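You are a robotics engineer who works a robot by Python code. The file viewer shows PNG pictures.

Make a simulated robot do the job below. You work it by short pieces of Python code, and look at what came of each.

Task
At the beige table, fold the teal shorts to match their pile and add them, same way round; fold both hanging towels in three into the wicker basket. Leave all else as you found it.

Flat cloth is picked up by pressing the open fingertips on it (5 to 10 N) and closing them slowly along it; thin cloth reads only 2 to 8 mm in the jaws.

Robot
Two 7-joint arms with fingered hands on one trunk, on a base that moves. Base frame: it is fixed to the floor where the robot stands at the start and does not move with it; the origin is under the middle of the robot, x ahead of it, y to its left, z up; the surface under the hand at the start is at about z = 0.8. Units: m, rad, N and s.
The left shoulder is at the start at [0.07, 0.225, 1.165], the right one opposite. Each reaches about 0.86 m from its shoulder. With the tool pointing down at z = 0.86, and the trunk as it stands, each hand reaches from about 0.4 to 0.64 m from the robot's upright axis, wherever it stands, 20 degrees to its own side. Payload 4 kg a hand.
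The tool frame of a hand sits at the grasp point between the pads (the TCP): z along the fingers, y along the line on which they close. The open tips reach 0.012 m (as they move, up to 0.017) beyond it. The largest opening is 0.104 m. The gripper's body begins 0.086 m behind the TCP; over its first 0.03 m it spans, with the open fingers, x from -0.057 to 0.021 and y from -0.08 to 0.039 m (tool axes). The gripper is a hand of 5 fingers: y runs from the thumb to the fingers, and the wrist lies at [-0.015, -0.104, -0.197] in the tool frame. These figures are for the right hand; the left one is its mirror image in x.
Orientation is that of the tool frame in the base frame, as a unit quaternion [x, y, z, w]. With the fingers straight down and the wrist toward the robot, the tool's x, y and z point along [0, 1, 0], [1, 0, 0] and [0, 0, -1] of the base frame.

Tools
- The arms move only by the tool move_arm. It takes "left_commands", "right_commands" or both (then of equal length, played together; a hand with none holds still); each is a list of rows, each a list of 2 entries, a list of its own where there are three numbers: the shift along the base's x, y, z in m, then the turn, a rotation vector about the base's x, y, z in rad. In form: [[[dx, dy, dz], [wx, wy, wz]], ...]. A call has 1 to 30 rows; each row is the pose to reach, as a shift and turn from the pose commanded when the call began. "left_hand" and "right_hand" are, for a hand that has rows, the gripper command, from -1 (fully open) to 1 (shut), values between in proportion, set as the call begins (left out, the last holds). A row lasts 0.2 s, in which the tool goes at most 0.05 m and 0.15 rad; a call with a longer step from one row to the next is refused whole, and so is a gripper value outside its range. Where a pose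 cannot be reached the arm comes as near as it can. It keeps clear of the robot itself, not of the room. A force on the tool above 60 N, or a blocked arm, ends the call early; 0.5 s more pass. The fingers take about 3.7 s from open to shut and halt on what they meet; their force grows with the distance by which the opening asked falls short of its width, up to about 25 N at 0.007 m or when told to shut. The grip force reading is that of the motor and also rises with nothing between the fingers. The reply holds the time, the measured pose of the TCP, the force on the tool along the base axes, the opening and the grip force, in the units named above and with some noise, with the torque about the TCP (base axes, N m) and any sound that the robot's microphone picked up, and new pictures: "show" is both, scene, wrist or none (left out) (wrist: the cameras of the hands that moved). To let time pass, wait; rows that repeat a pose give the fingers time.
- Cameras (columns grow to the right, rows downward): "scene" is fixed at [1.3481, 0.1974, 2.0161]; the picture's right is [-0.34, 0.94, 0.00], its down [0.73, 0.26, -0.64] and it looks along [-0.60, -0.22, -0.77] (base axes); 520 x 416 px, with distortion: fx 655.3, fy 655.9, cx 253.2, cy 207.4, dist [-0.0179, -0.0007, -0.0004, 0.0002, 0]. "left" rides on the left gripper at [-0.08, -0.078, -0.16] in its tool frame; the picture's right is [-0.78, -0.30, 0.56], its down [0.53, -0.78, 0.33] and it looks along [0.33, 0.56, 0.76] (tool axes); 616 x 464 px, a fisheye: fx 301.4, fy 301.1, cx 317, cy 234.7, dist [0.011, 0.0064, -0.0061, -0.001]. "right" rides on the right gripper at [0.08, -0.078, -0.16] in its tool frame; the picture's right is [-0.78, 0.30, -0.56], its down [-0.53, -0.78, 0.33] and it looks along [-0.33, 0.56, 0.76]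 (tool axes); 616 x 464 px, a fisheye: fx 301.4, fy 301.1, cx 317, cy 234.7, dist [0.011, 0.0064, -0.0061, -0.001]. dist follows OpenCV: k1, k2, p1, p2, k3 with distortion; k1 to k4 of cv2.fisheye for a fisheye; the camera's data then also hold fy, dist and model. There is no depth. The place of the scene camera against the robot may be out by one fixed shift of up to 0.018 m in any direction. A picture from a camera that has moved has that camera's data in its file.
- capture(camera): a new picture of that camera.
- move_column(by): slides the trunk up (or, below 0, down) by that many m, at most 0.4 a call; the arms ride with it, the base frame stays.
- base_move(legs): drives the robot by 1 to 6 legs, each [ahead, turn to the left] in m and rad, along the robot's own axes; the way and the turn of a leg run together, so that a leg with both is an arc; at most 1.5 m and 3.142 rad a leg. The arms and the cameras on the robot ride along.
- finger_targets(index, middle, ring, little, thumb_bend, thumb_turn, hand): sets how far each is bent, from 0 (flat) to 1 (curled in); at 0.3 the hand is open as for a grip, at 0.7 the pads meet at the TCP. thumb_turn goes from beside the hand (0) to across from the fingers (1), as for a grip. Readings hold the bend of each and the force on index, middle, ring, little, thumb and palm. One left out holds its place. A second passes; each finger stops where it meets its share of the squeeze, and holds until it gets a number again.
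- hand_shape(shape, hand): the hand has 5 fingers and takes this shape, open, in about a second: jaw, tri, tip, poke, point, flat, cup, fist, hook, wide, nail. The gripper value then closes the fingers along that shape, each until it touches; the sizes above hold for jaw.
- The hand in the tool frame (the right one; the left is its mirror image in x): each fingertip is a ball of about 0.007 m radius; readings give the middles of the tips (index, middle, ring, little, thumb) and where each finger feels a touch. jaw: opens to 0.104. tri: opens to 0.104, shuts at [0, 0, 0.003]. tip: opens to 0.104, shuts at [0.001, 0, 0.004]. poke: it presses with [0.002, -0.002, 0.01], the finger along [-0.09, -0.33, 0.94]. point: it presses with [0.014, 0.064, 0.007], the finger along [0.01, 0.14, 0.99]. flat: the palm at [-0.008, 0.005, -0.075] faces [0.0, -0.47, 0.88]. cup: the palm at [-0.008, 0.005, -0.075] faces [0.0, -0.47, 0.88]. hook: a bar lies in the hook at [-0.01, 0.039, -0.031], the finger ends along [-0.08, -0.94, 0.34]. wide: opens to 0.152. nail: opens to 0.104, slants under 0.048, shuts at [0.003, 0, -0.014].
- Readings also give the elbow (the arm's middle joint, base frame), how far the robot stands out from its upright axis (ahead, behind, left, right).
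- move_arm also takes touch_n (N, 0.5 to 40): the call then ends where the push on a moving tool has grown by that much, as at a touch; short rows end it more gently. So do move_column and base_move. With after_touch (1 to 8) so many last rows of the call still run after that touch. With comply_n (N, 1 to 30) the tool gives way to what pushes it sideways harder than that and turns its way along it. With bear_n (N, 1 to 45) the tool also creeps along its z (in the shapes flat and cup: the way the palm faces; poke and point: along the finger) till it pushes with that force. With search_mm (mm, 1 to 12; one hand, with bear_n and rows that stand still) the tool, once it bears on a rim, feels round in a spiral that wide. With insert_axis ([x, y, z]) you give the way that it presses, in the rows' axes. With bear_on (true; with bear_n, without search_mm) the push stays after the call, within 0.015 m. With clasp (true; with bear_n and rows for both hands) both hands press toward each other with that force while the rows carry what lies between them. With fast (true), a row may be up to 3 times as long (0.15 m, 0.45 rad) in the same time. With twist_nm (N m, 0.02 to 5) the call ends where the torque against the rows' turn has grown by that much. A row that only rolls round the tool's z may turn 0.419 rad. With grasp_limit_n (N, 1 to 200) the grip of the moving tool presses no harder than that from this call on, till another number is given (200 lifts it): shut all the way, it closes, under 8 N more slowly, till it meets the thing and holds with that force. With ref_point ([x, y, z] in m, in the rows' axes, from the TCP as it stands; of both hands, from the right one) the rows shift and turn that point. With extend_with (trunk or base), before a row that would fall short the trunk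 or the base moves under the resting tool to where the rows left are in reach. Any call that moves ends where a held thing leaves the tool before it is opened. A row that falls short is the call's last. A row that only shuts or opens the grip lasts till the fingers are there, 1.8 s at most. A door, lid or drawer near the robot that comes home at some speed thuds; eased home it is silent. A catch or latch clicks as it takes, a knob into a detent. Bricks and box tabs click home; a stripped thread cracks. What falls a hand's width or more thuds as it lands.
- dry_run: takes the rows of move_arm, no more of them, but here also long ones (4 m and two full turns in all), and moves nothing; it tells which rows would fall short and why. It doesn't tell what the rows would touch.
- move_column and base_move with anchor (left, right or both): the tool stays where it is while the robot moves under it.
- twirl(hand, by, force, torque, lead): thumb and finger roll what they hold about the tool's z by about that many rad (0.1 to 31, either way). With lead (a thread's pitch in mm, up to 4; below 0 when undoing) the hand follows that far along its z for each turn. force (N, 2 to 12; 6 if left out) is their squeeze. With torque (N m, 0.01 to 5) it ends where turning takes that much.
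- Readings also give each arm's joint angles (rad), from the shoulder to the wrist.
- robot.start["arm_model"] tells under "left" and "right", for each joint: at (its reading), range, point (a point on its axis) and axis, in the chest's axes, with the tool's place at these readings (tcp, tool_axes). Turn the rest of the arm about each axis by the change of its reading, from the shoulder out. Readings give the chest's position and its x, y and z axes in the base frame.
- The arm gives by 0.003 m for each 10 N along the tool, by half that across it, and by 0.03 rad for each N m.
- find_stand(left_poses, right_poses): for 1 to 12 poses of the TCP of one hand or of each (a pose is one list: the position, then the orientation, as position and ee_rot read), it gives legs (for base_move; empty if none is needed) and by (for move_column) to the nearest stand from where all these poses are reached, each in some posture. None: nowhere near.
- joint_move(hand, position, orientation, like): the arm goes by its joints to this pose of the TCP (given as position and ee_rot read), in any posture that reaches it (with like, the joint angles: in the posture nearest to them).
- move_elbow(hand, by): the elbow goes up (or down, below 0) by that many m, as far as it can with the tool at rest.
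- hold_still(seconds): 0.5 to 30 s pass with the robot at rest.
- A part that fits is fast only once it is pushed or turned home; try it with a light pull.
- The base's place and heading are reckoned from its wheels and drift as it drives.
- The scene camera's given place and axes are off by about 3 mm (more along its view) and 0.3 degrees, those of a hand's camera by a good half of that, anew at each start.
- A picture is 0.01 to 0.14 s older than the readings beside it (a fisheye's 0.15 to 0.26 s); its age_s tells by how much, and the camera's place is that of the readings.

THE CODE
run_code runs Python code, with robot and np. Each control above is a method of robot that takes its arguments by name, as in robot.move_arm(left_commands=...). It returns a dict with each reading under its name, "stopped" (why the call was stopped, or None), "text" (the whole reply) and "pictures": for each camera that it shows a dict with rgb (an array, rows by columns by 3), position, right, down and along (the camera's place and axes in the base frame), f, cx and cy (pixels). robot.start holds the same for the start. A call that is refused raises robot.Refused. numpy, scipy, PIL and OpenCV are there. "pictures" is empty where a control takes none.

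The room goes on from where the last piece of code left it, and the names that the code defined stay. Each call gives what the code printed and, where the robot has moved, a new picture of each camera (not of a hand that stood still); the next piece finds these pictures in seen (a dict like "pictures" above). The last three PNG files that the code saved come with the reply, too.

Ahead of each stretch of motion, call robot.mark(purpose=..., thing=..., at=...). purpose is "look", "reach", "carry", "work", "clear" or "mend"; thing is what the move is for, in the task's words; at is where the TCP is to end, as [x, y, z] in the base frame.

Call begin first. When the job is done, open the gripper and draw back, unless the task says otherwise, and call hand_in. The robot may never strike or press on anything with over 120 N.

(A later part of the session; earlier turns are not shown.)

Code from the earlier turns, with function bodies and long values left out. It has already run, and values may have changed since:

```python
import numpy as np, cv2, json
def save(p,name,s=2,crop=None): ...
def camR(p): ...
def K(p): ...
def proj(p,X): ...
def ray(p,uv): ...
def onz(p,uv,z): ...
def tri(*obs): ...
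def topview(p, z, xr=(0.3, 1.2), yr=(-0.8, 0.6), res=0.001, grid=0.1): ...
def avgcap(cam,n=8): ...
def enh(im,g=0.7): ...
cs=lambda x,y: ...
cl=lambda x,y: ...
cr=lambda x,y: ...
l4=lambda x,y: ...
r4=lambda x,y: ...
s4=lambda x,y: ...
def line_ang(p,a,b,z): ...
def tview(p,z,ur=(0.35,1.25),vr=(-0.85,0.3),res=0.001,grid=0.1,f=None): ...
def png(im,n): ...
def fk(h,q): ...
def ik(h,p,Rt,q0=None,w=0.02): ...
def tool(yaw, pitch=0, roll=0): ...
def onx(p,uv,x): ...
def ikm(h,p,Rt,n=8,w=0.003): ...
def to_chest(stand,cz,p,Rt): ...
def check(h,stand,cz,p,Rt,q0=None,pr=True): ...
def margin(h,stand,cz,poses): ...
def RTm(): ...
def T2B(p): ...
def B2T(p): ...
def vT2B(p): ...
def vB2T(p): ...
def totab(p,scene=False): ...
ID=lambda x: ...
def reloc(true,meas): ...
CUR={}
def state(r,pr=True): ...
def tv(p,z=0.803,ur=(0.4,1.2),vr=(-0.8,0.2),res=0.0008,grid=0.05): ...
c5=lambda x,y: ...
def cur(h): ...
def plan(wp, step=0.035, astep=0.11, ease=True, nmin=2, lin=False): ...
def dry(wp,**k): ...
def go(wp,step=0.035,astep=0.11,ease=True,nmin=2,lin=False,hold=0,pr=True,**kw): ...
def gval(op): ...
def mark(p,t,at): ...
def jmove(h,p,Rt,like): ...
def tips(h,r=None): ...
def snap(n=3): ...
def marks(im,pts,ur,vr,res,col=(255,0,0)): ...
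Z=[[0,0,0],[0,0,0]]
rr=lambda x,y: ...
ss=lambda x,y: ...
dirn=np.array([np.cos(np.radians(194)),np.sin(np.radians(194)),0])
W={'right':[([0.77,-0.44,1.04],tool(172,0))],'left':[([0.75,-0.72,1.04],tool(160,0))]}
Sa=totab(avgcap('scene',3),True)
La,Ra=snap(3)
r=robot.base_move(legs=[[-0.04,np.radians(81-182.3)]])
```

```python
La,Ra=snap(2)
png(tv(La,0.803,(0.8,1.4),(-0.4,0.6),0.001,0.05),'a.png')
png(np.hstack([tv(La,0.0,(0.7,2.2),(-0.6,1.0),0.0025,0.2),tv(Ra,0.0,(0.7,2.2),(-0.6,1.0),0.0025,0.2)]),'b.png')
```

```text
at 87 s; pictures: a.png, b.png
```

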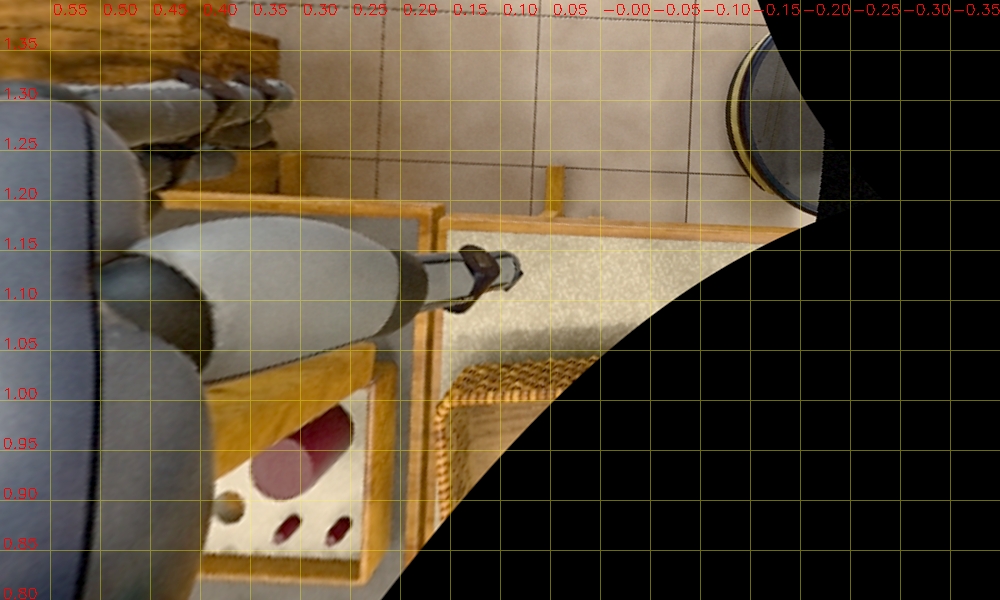

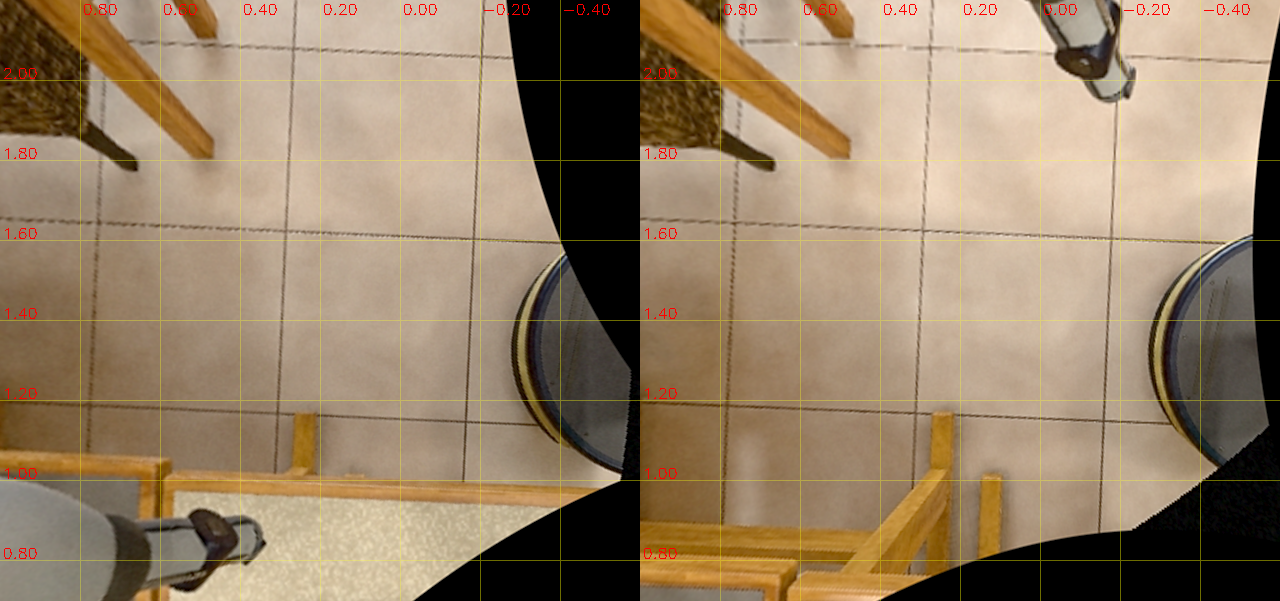

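```python
r=robot.base_move(legs=[[-0.49,0],[0,np.radians(34)]]); state(r)
La,Ra=snap(4); Sa=totab(avgcap('scene',4),True)
png(np.hstack([tv(Ra,0.805,(0.42,1.2),(-0.8,-0.15)),tv(La,0.805,(0.42,1.2),(-0.8,-0.15))]),'a.png')
png(tv(Sa,0.805,(0.42,1.0),(-0.8,-0.15)),'b.png')
```

```text
base [  1.227  -0.999 111.7  ] chest z 1.166 stopped None t 92.1
  left [ 0.84  -0.551  1.04 ] F [ 0.4  3.2 -1.2] gap 0.0989 gf 0.1 ff [0.0, 0.0, 0.0, 0.0, 0.0, 0.1] q [ 1.87  0.96 -1.72  1.9   1.4  -1.06  0.62] elb [ 0.68 -0.93  1.22]
  right [ 1.112 -0.478  1.04 ] F [ 0.5  0.9 -0.6] gap 0.0993 gf 0.1 ff [0.1, 0.0, 0.0, 0.0, 0.1, 0.0] q [ 1.44  0.5  -1.19  1.97  0.91 -1.87  1.41] elb [ 1.43 -0.52  1.14]
at 92 s; pictures: scene, right, left, a.png, b.png
```

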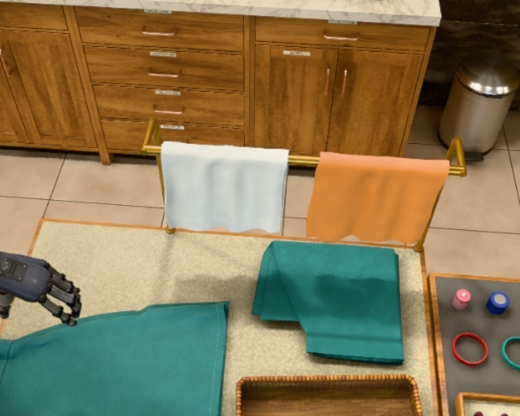

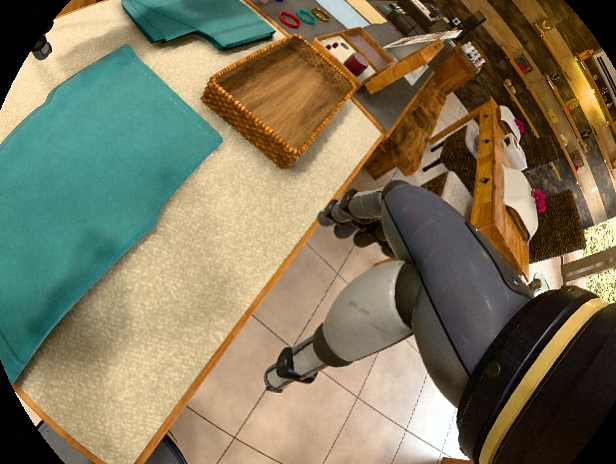

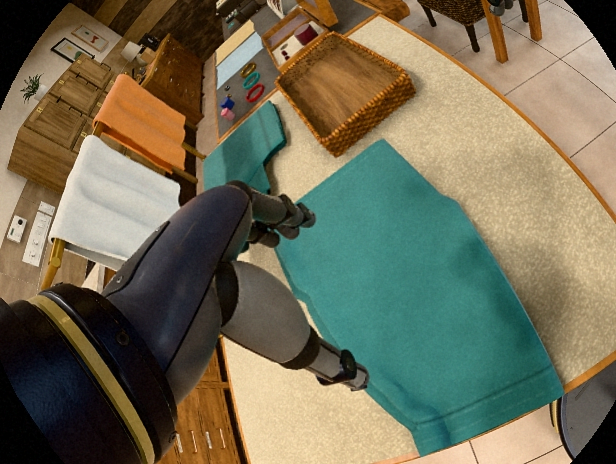

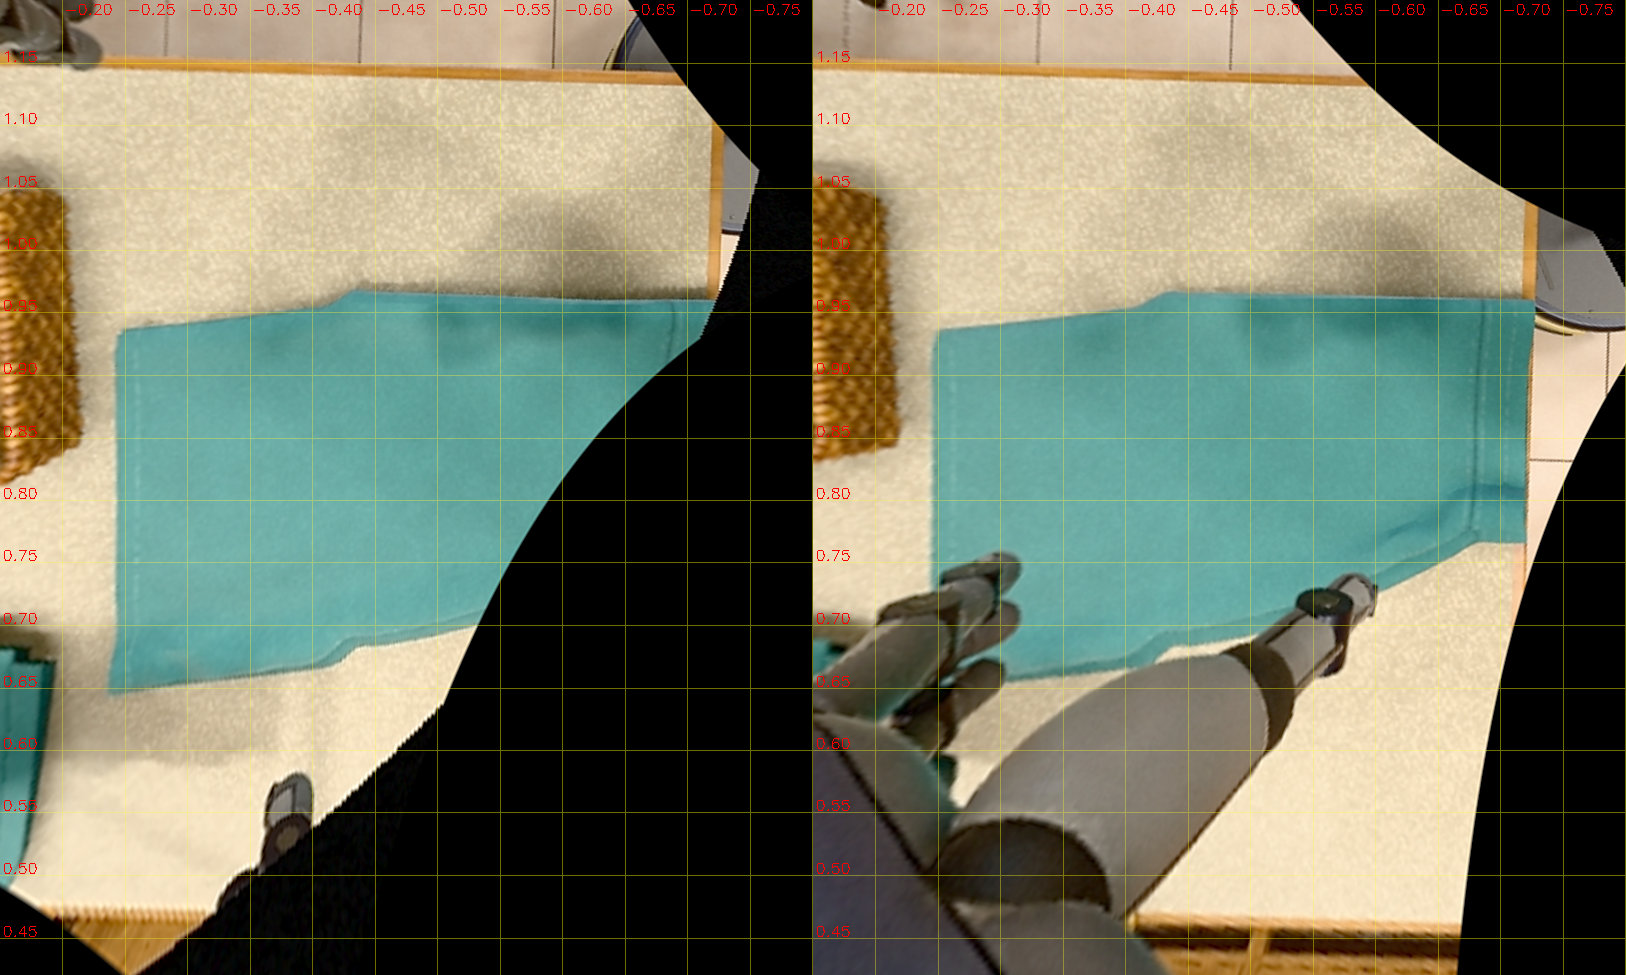

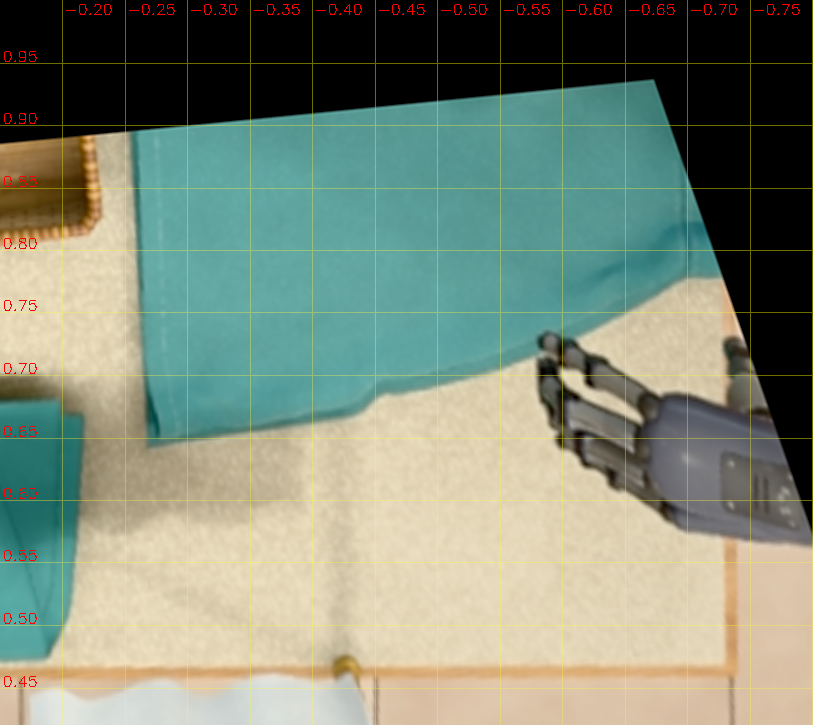

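```python
reloc([(0.684,-0.456),(0.969,-0.45),(0.931,-0.266),(0.838,-0.236),(0.972,-0.74),(0.777,-0.74)],
      [(0.683,-0.4356),(0.9665,-0.435),(0.9355,-0.2465),(0.845,-0.215),(0.961,-0.727),(0.766,-0.719)])
state(CUR['r'])
W={'right':[([0.935,-0.469,0.85],tool(99,0))],'left':[([0.736,-0.474,0.85],tool(83,0))]}
dry(W)
```

```text
frame 17.76 [-0.043 -0.137  0.   ] res [0.004 0.001 0.003 0.003 0.002 0.001]
base [  1.246  -1.006 113.503] chest z 1.166 stopped None t 92.1
  left [ 0.845 -0.57   1.04 ] F [ 0.3  3.2 -1.2] gap 0.0989 gf 0.1 ff [0.0, 0.0, 0.0, 0.0, 0.0, 0.1] q [ 1.87  0.96 -1.72  1.9   1.4  -1.06  0.62] elb [ 0.7  -0.95  1.22]
  right [ 1.114 -0.488  1.04 ] F [ 0.5  0.9 -0.6] gap 0.0993 gf 0.1 ff [0.1, 0.0, 0.0, 0.0, 0.1, 0.0] q [ 1.44  0.5  -1.19  1.97  0.91 -1.87  1.41] elb [ 1.44 -0.52  1.14]
9 rows: every row is in reach
at 92 s; pictures: scene
```

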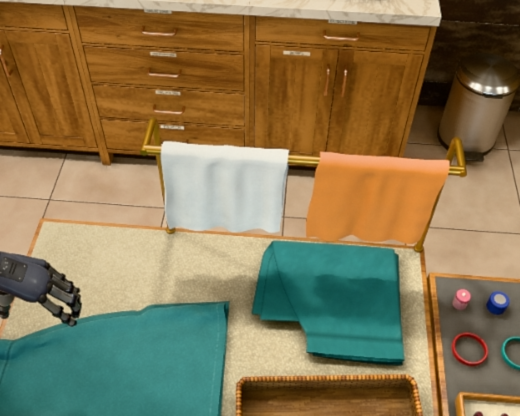

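```python
W={'right':[([0.94,-0.47,0.87],tool(99,0)),([0.935,-0.469,0.832],tool(99,0))],'left':[([0.741,-0.476,0.87],tool(83,0)),([0.736,-0.473,0.832],tool(83,0))]}
r=go(W,left_hand=gval(0.06),right_hand=gval(0.06))
La,Ra=snap(3)
ur,vr,rs=(0.62,1.02),(-0.65,-0.24),0.0005
png(np.hstack([marks(tv(Ra,0.807,ur,vr,rs,0.025),np.r_[tips('right'),tips('left')],ur,vr,rs),marks(tv(La,0.807,ur,vr,rs,0.025),np.r_[tips('right'),tips('left')],ur,vr,rs)]),'a.png')
```

```text
base [  1.246  -1.006 113.503] chest z 1.166 stopped None t 94.7
  left [ 0.736 -0.474  0.832] F [-1.5  2.4  0.5] gap 0.0598 gf 0.0 ff [0.0, 0.0, 0.1, 0.0, 0.0, 0.0] q [ 1.4   0.71 -1.71  1.11  1.68 -0.65 -0.18] elb [ 0.73 -0.87  1.12]
  right [ 0.935 -0.469  0.832] F [ 0.4 -0.   0.4] gap 0.0595 gf 0.0 ff [0.1, 0.0, 0.0, 0.0, 0.1, 0.0] q [ 1.24 -0.03 -1.53  1.16  0.6  -1.44  1.52] elb [ 1.27 -0.58  1.06]
at 95 s; pictures: scene, right, left, a.png
```

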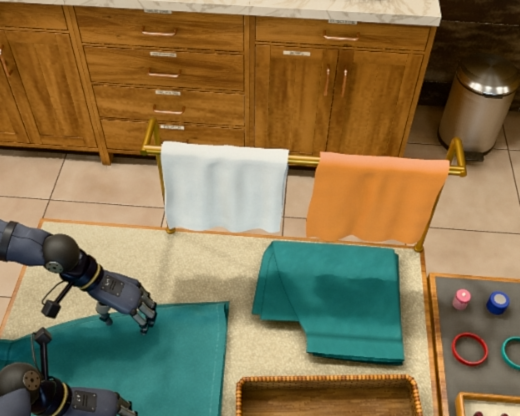

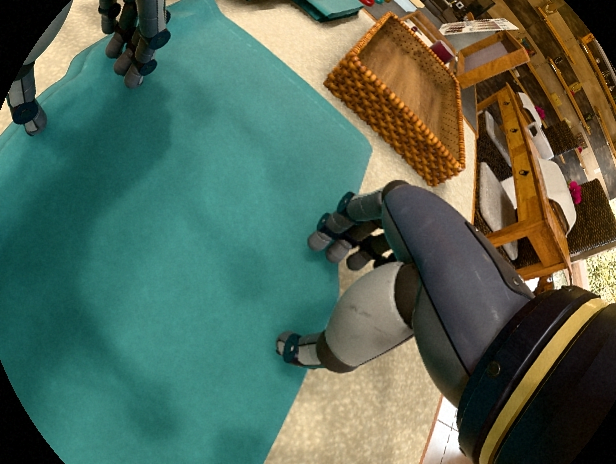

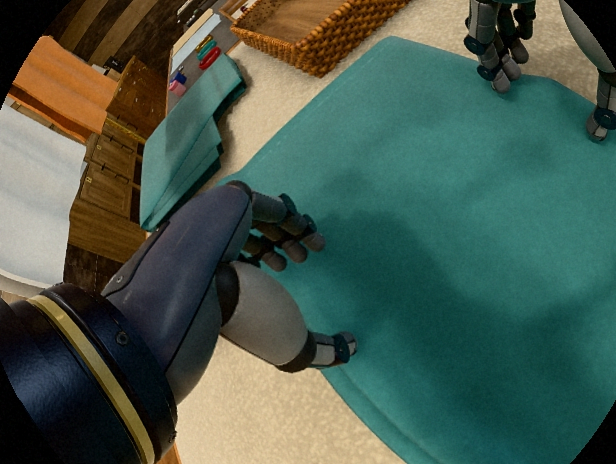

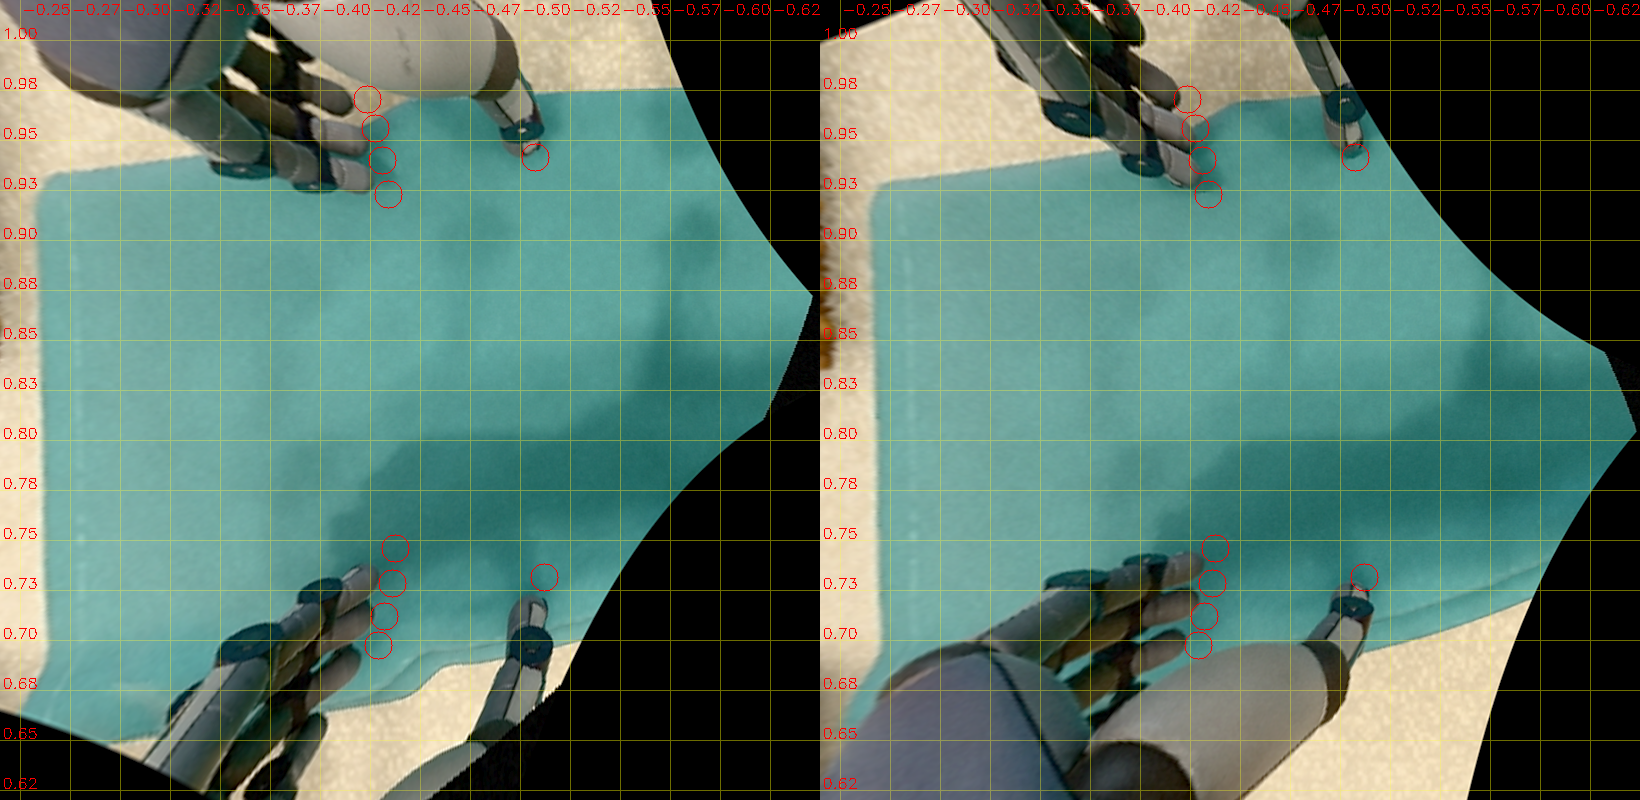

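```python
W={'right':[([0.933,-0.469,0.817],tool(99,0))],'left':[([0.736,-0.473,0.817],tool(83,0))]}
r=go(W,step=0.008,bear_n=8,hold=6)
r=robot.move_arm(left_commands=[Z]*10,right_commands=[Z]*10,bear_n=8,left_hand=1,right_hand=1); state(r)
La,Ra=snap(3); Sa=totab(avgcap('scene',3),True)
save(enh(Ra['rgb']),'r.png',3,(0,0,440,420)); save(enh(La['rgb']),'l.png',3,(180,0,616,440))
save(enh(Sa['rgb']),'s.png',4.5,(0,240,290,416))
```

```text
base [  1.246  -1.006 113.503] chest z 1.166 stopped None t 97.0
  left [ 0.736 -0.473  0.815] F [-1.8 -0.8  9.3] gap 0.0598 gf 0.0 ff [0.0, 0.0, 0.1, 0.0, 0.0, 0.1] q [ 1.35  0.68 -1.7   1.07  1.68 -0.62 -0.22] elb [ 0.73 -0.87  1.11]
  right [ 0.933 -0.469  0.815] F [3.6 0.1 7.3] gap 0.0592 gf 0.1 ff [0.0, 0.1, 0.1, 0.1, 0.1, 0.1] q [ 1.21 -0.04 -1.54  1.13  0.57 -1.4   1.52] elb [ 1.27 -0.58  1.05]
base [  1.246  -1.006 113.503] chest z 1.166 stopped None t 102.4
  left [ 0.738 -0.472  0.815] F [0.8 1.2 8.3] gap 0.0 gf 24.9 ff [0.0, 0.0, 0.1, 0.1, 0.1, 0.1] q [ 1.35  0.68 -1.69  1.07  1.68 -0.62 -0.22] elb [ 0.73 -0.87  1.1 ]
  right [ 0.932 -0.471  0.816] F [0.1 0.1 8. ] gap 0.0 gf 25.1 ff [0.1, 0.0, 0.1, 0.1, 0.0, 0.0] q [ 1.21 -0.04 -1.53  1.13  0.57 -1.4   1.52] elb [ 1.27 -0.58  1.05]
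at 103 s; pictures: scene, right, left, r.png, l.png, s.png
```

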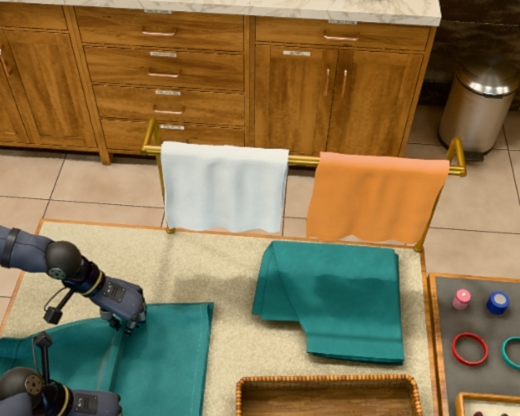

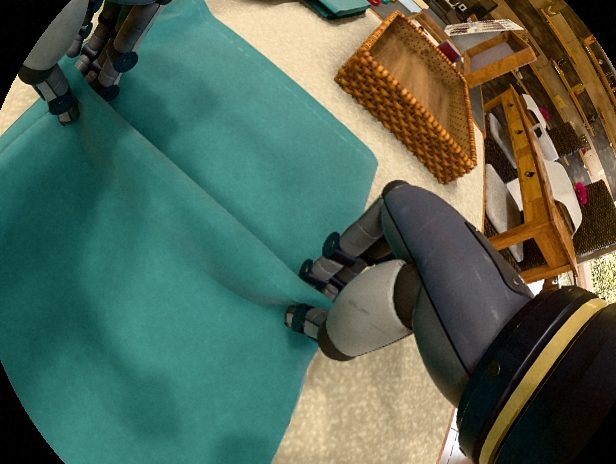

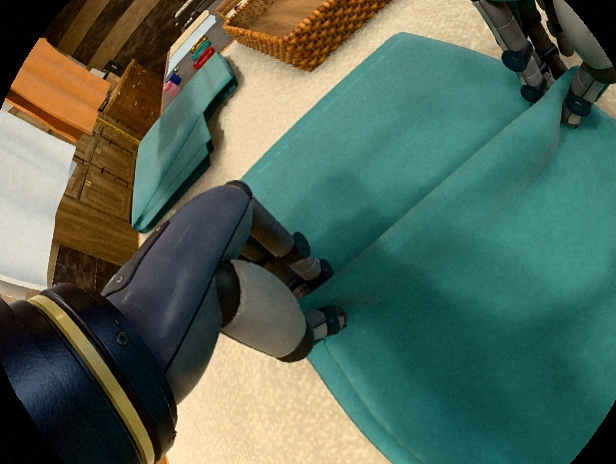

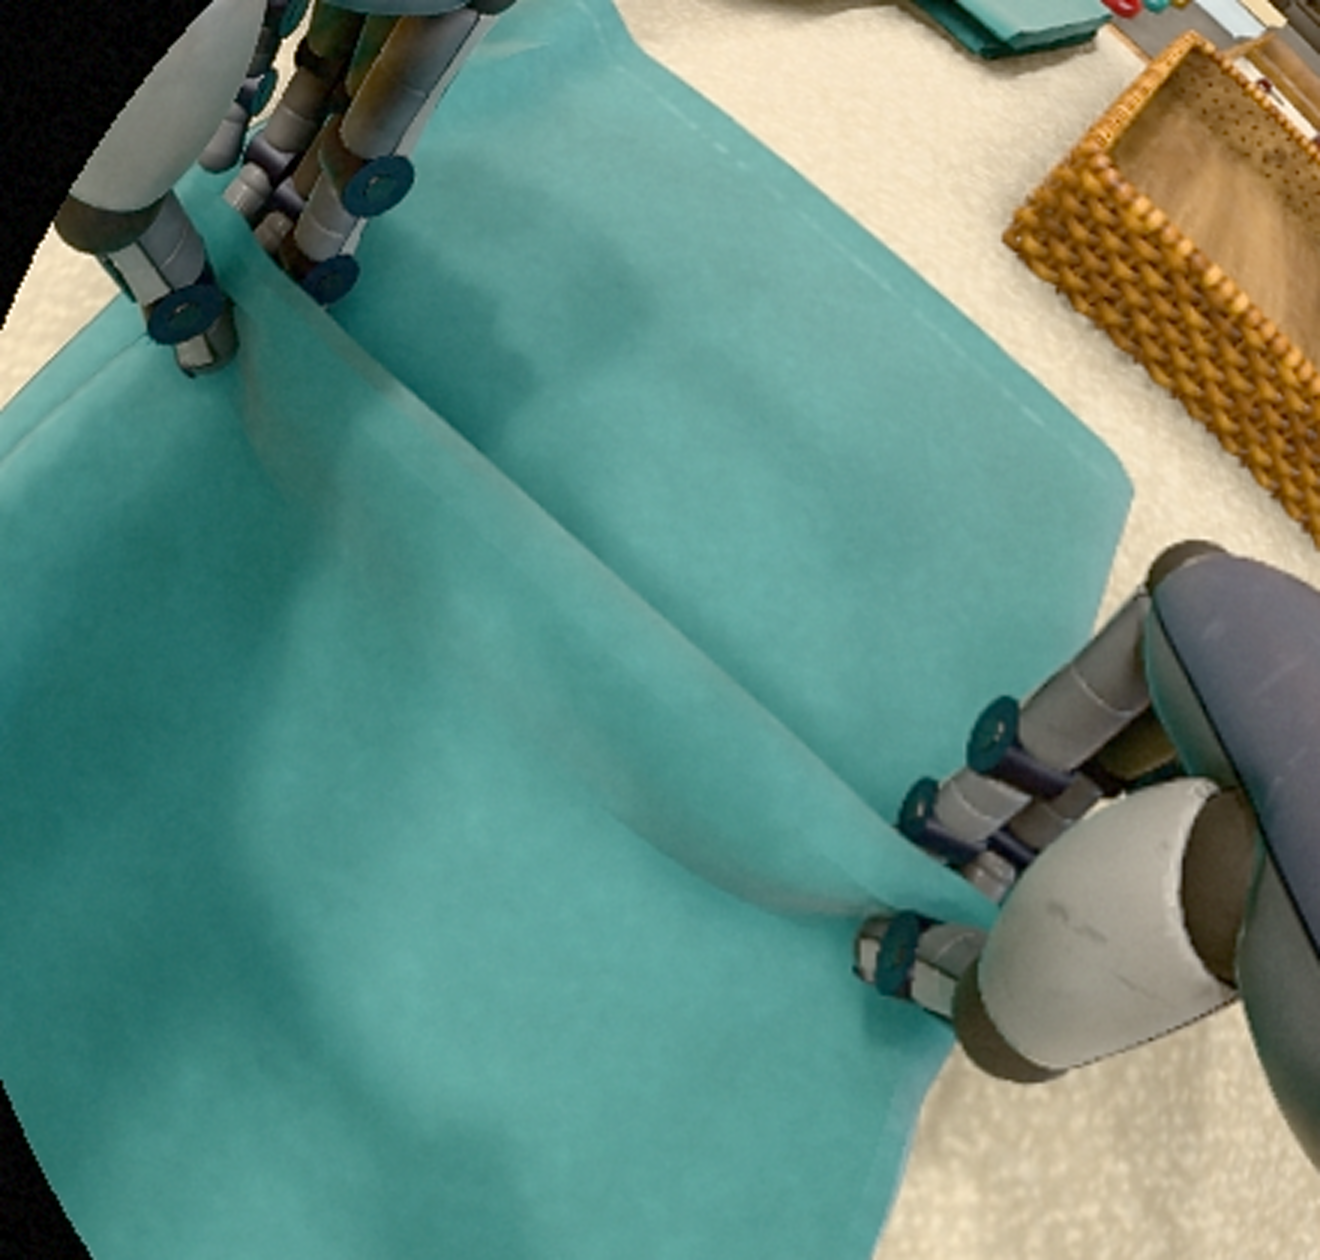

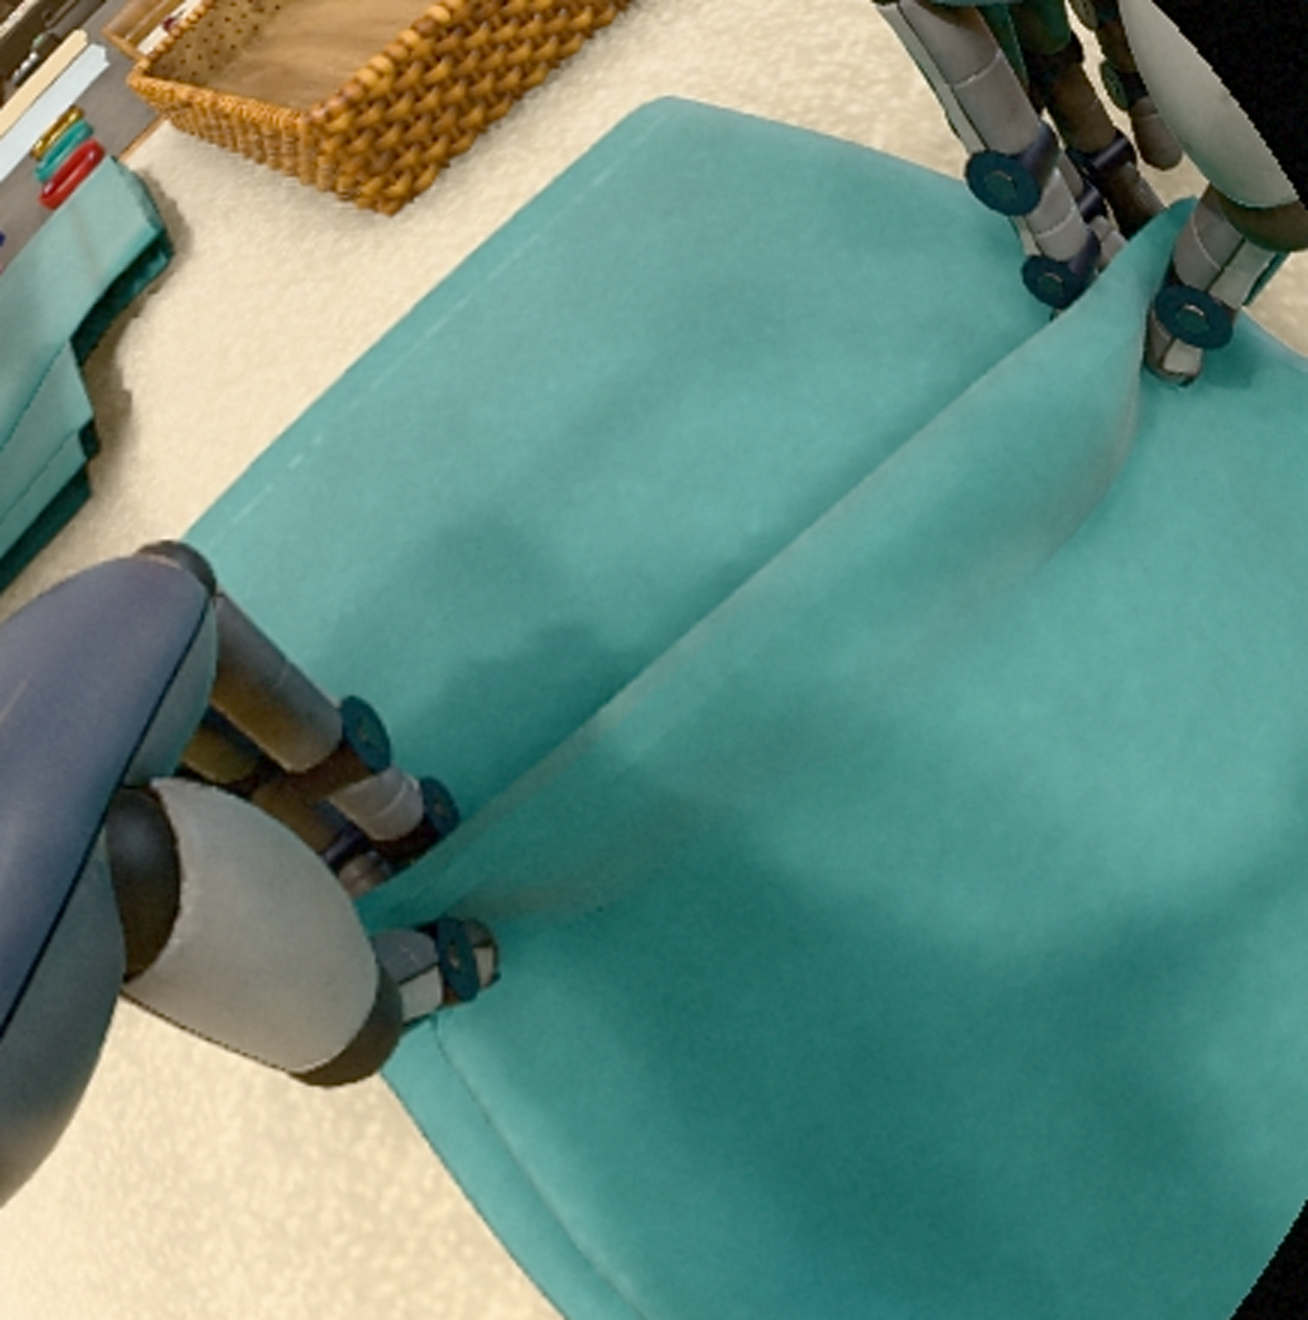

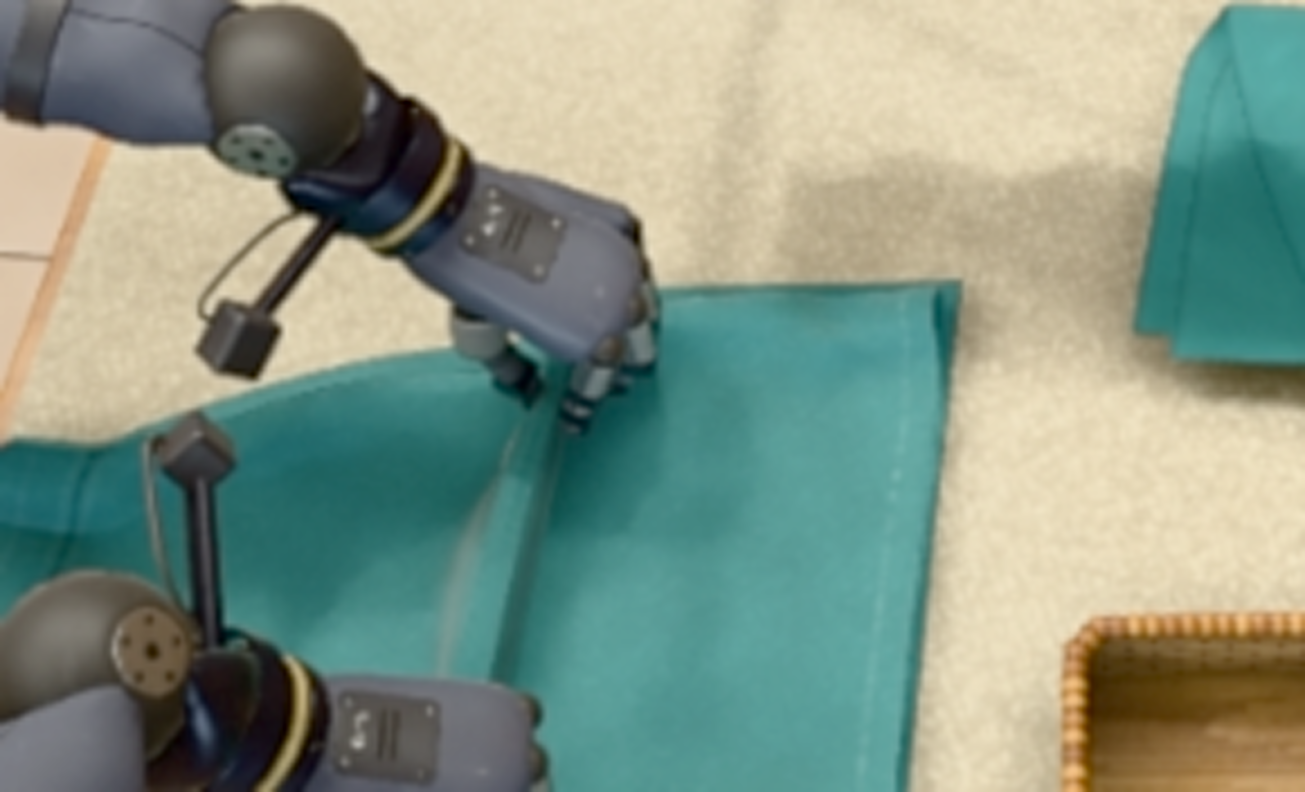

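```python
mark('carry','teal shorts',[0.51,0.06,0.85])
W={'right':[([0.934,-0.471,0.93],tool(99,0))],'left':[([0.736,-0.472,0.93],tool(83,0))]}
r=go(W,step=0.014)
La,Ra=snap(3); Sa=totab(avgcap('scene',3),True)
save(enh(Sa['rgb']),'s.png',4.5,(0,200,290,416))
```

```text
base [  1.246  -1.006 113.503] chest z 1.166 stopped None t 105.2
  left [ 0.736 -0.473  0.924] F [ 2.8  1.7 -4. ] gap 0.0 gf 25.1 ff [0.0, 0.1, 0.0, 0.0, 0.0, 0.0] q [ 1.55  0.76 -1.68  1.2   1.67 -0.81 -0.12] elb [ 0.72 -0.88  1.16]
  right [ 0.933 -0.469  0.925] F [-3.3 -0.1 -2. ] gap 0.0 gf 24.6 ff [0.1, 0.1, 0.0, 0.0, 0.1, 0.1] q [ 1.37 -0.01 -1.43  1.25  0.69 -1.59  1.47] elb [ 1.27 -0.57  1.1 ]
at 105 s; pictures: scene, right, left, s.png
```

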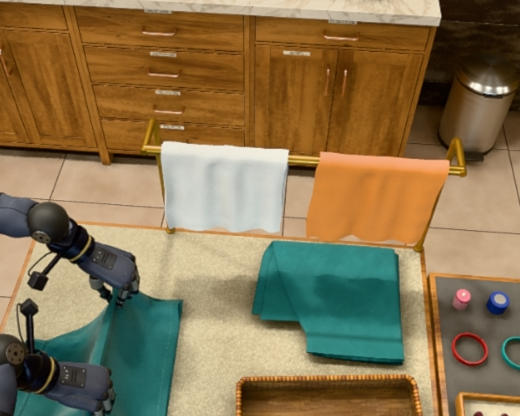

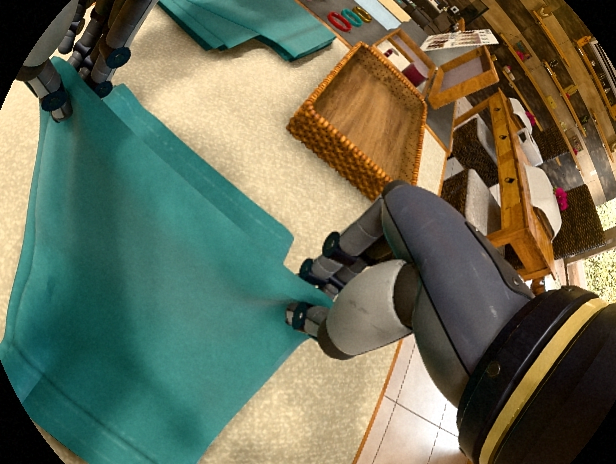

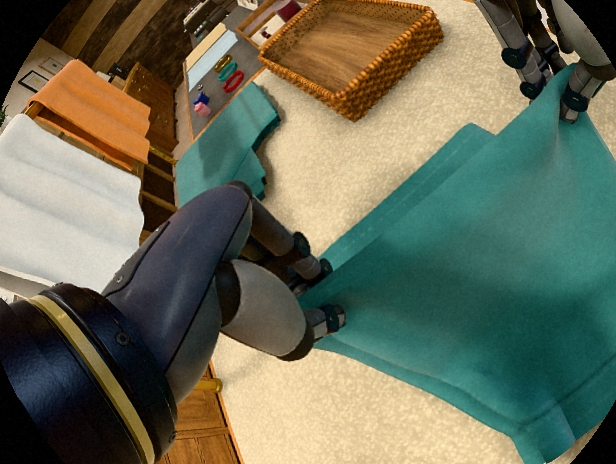

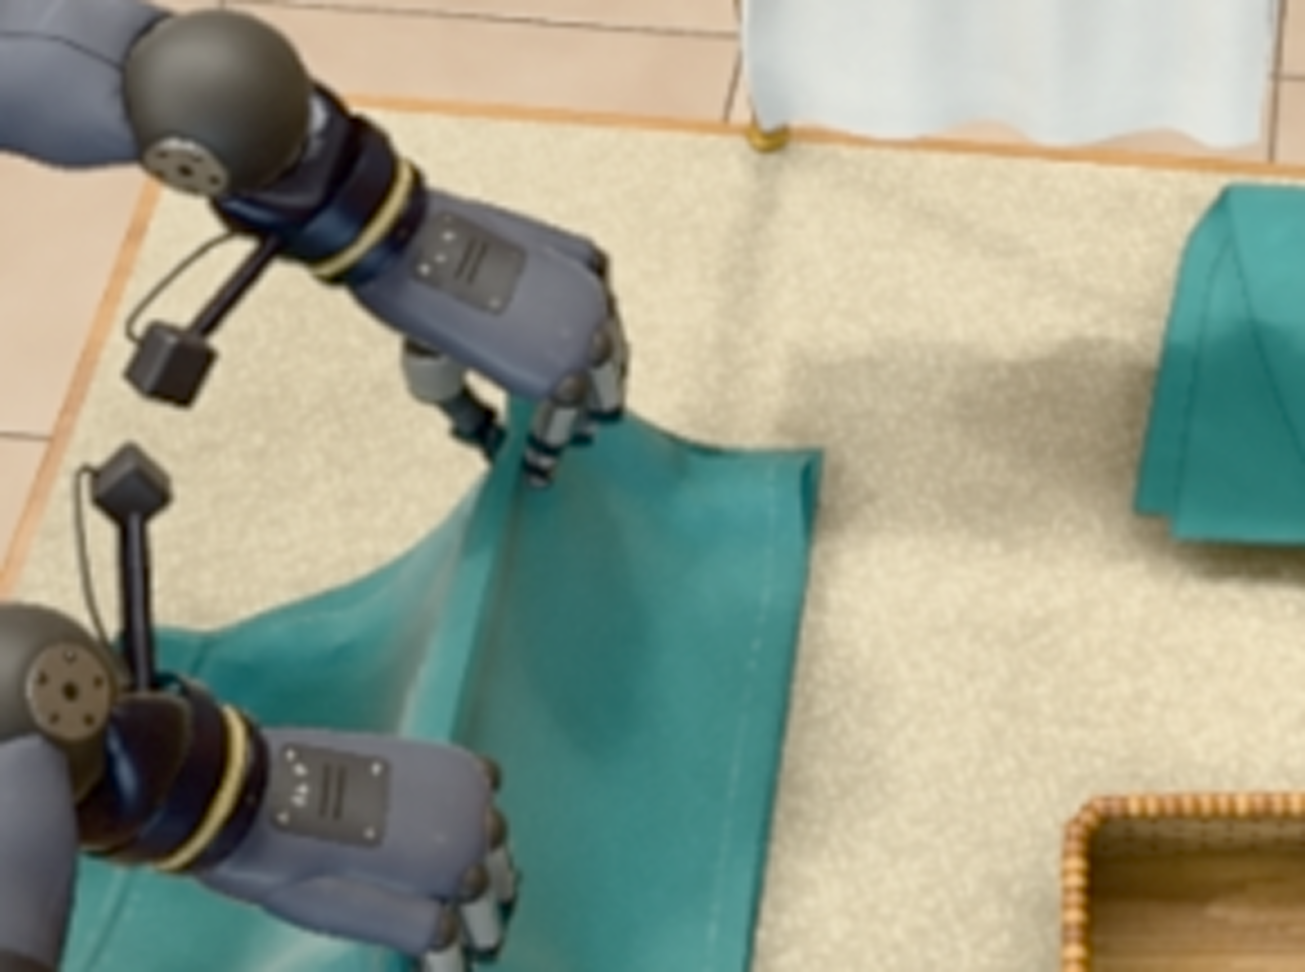

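```python
Rlid=Ra
def pair(mid,yaw,z,pitch=0,sep=0.198,toe=8):
    lf=np.array([-np.sin(np.radians(yaw)),np.cos(np.radians(yaw)),0]); m=np.array([mid[0],mid[1],z])
    return {'right':(m-lf*sep/2,tool(yaw+toe,pitch)),'left':(m+lf*sep/2,tool(yaw-toe,pitch))}
def seq(*ps): return {h:[p[h] for p in ps] for h in ps[0]}
W=seq(pair((0.835,-0.471),91,1.06,8),pair((0.92,-0.475),101,1.125,16),pair((1.019,-0.483),113.5,1.14,22))
dry(W,step=0.018)
r=go(W,step=0.018,astep=0.06)
La,Ra=snap(3); Sa=totab(avgcap('scene',3),True)
save(enh(Rlid['rgb']),'a.png',5,(330,0,560,190))
```

```text
23 rows: every row is in reach
base [  1.246  -1.006 113.503] chest z 1.167 stopped None t 110.3
  left [ 0.929 -0.521  1.139] F [ 3.   4.2 -1.2] gap 0.0 gf 24.8 ff [0.1, 0.1, 0.0, 0.0, 0.1, 0.1] q [ 1.97  0.74 -1.65  2.06  0.94 -1.24  1.33] elb [ 0.73 -0.9   1.27]
  right [ 1.112 -0.444  1.139] F [-4.2 -2.1 -1.3] gap 0.0 gf 24.5 ff [0.0, 0.0, 0.0, 0.0, 0.0, 0.0] q [ 1.58  0.69 -1.18  2.06  0.81 -1.52  1.12] elb [ 1.5  -0.53  1.18]
at 111 s; pictures: scene, right, left, a.png
```

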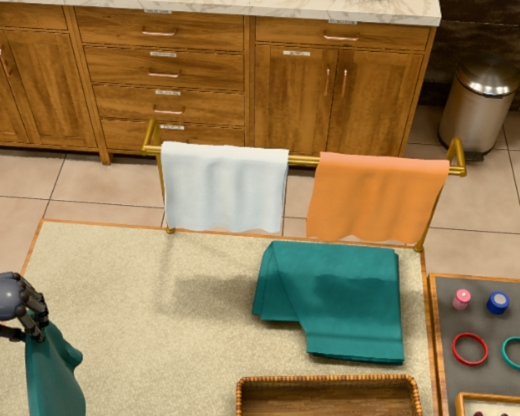

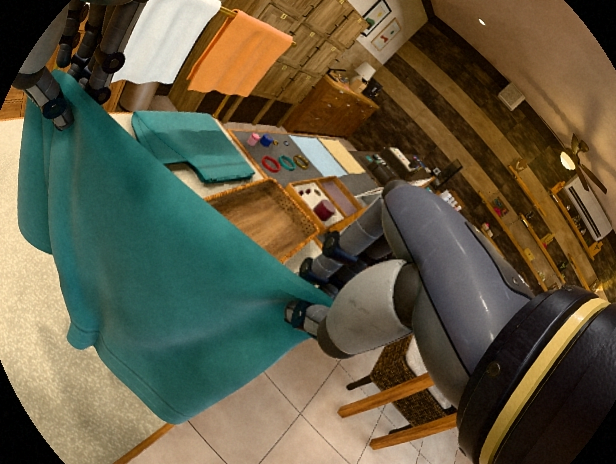

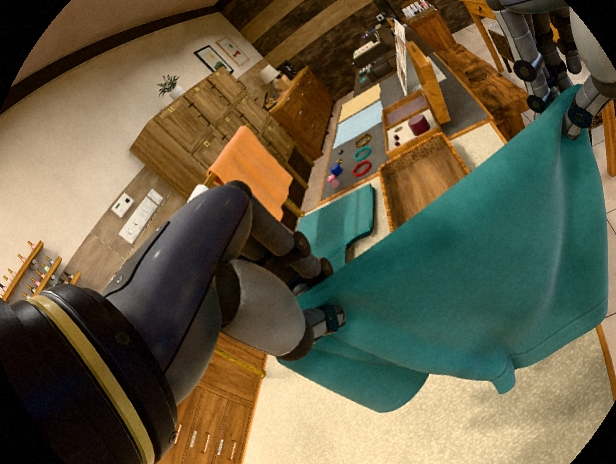

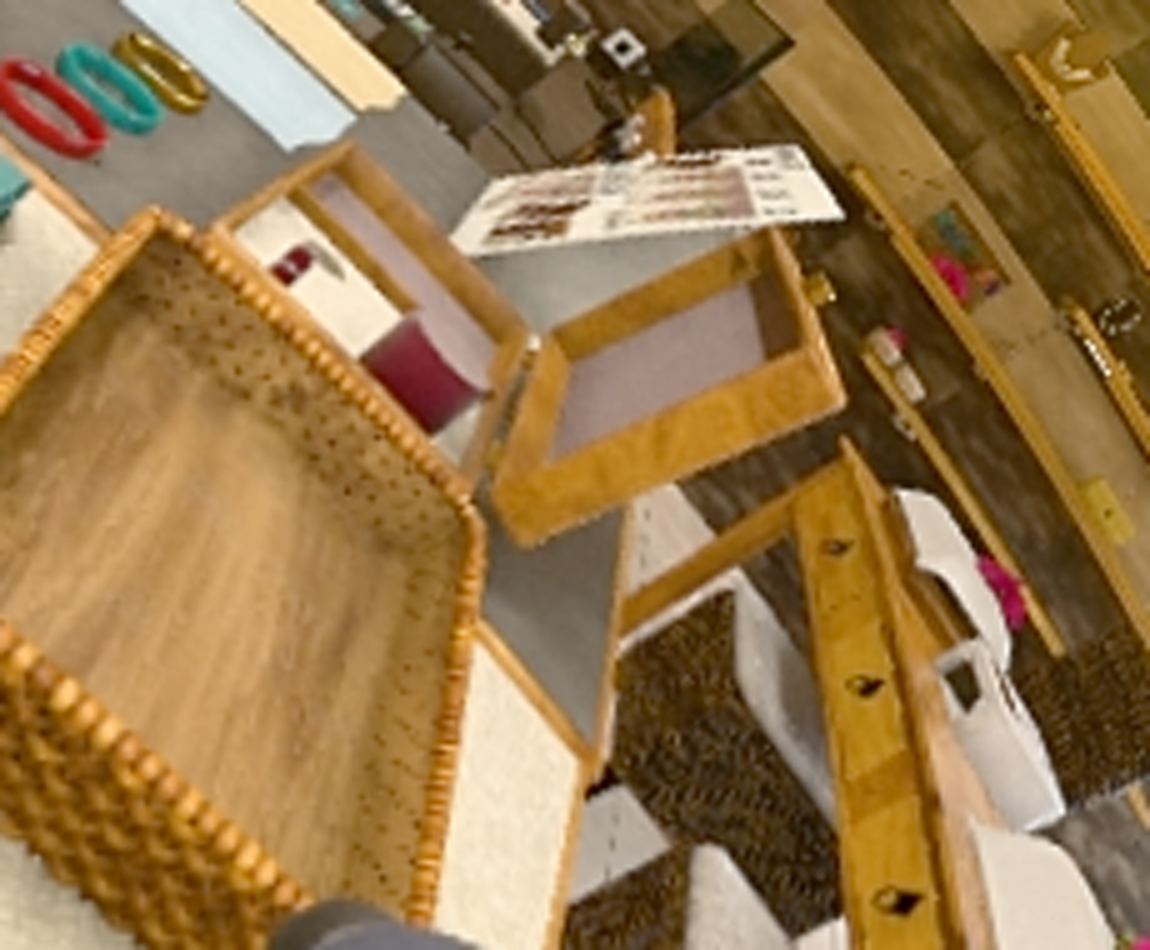

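```python
save(enh(La['rgb']),'a.png',6,(340,0,520,190))
save(enh(La['rgb']),'l.png',3.5,(260,60,616,440))
save(enh(Ra['rgb']),'r.png',3.2,(0,50,360,440))
```

```text
at 111 s; pictures: a.png, l.png, r.png
```

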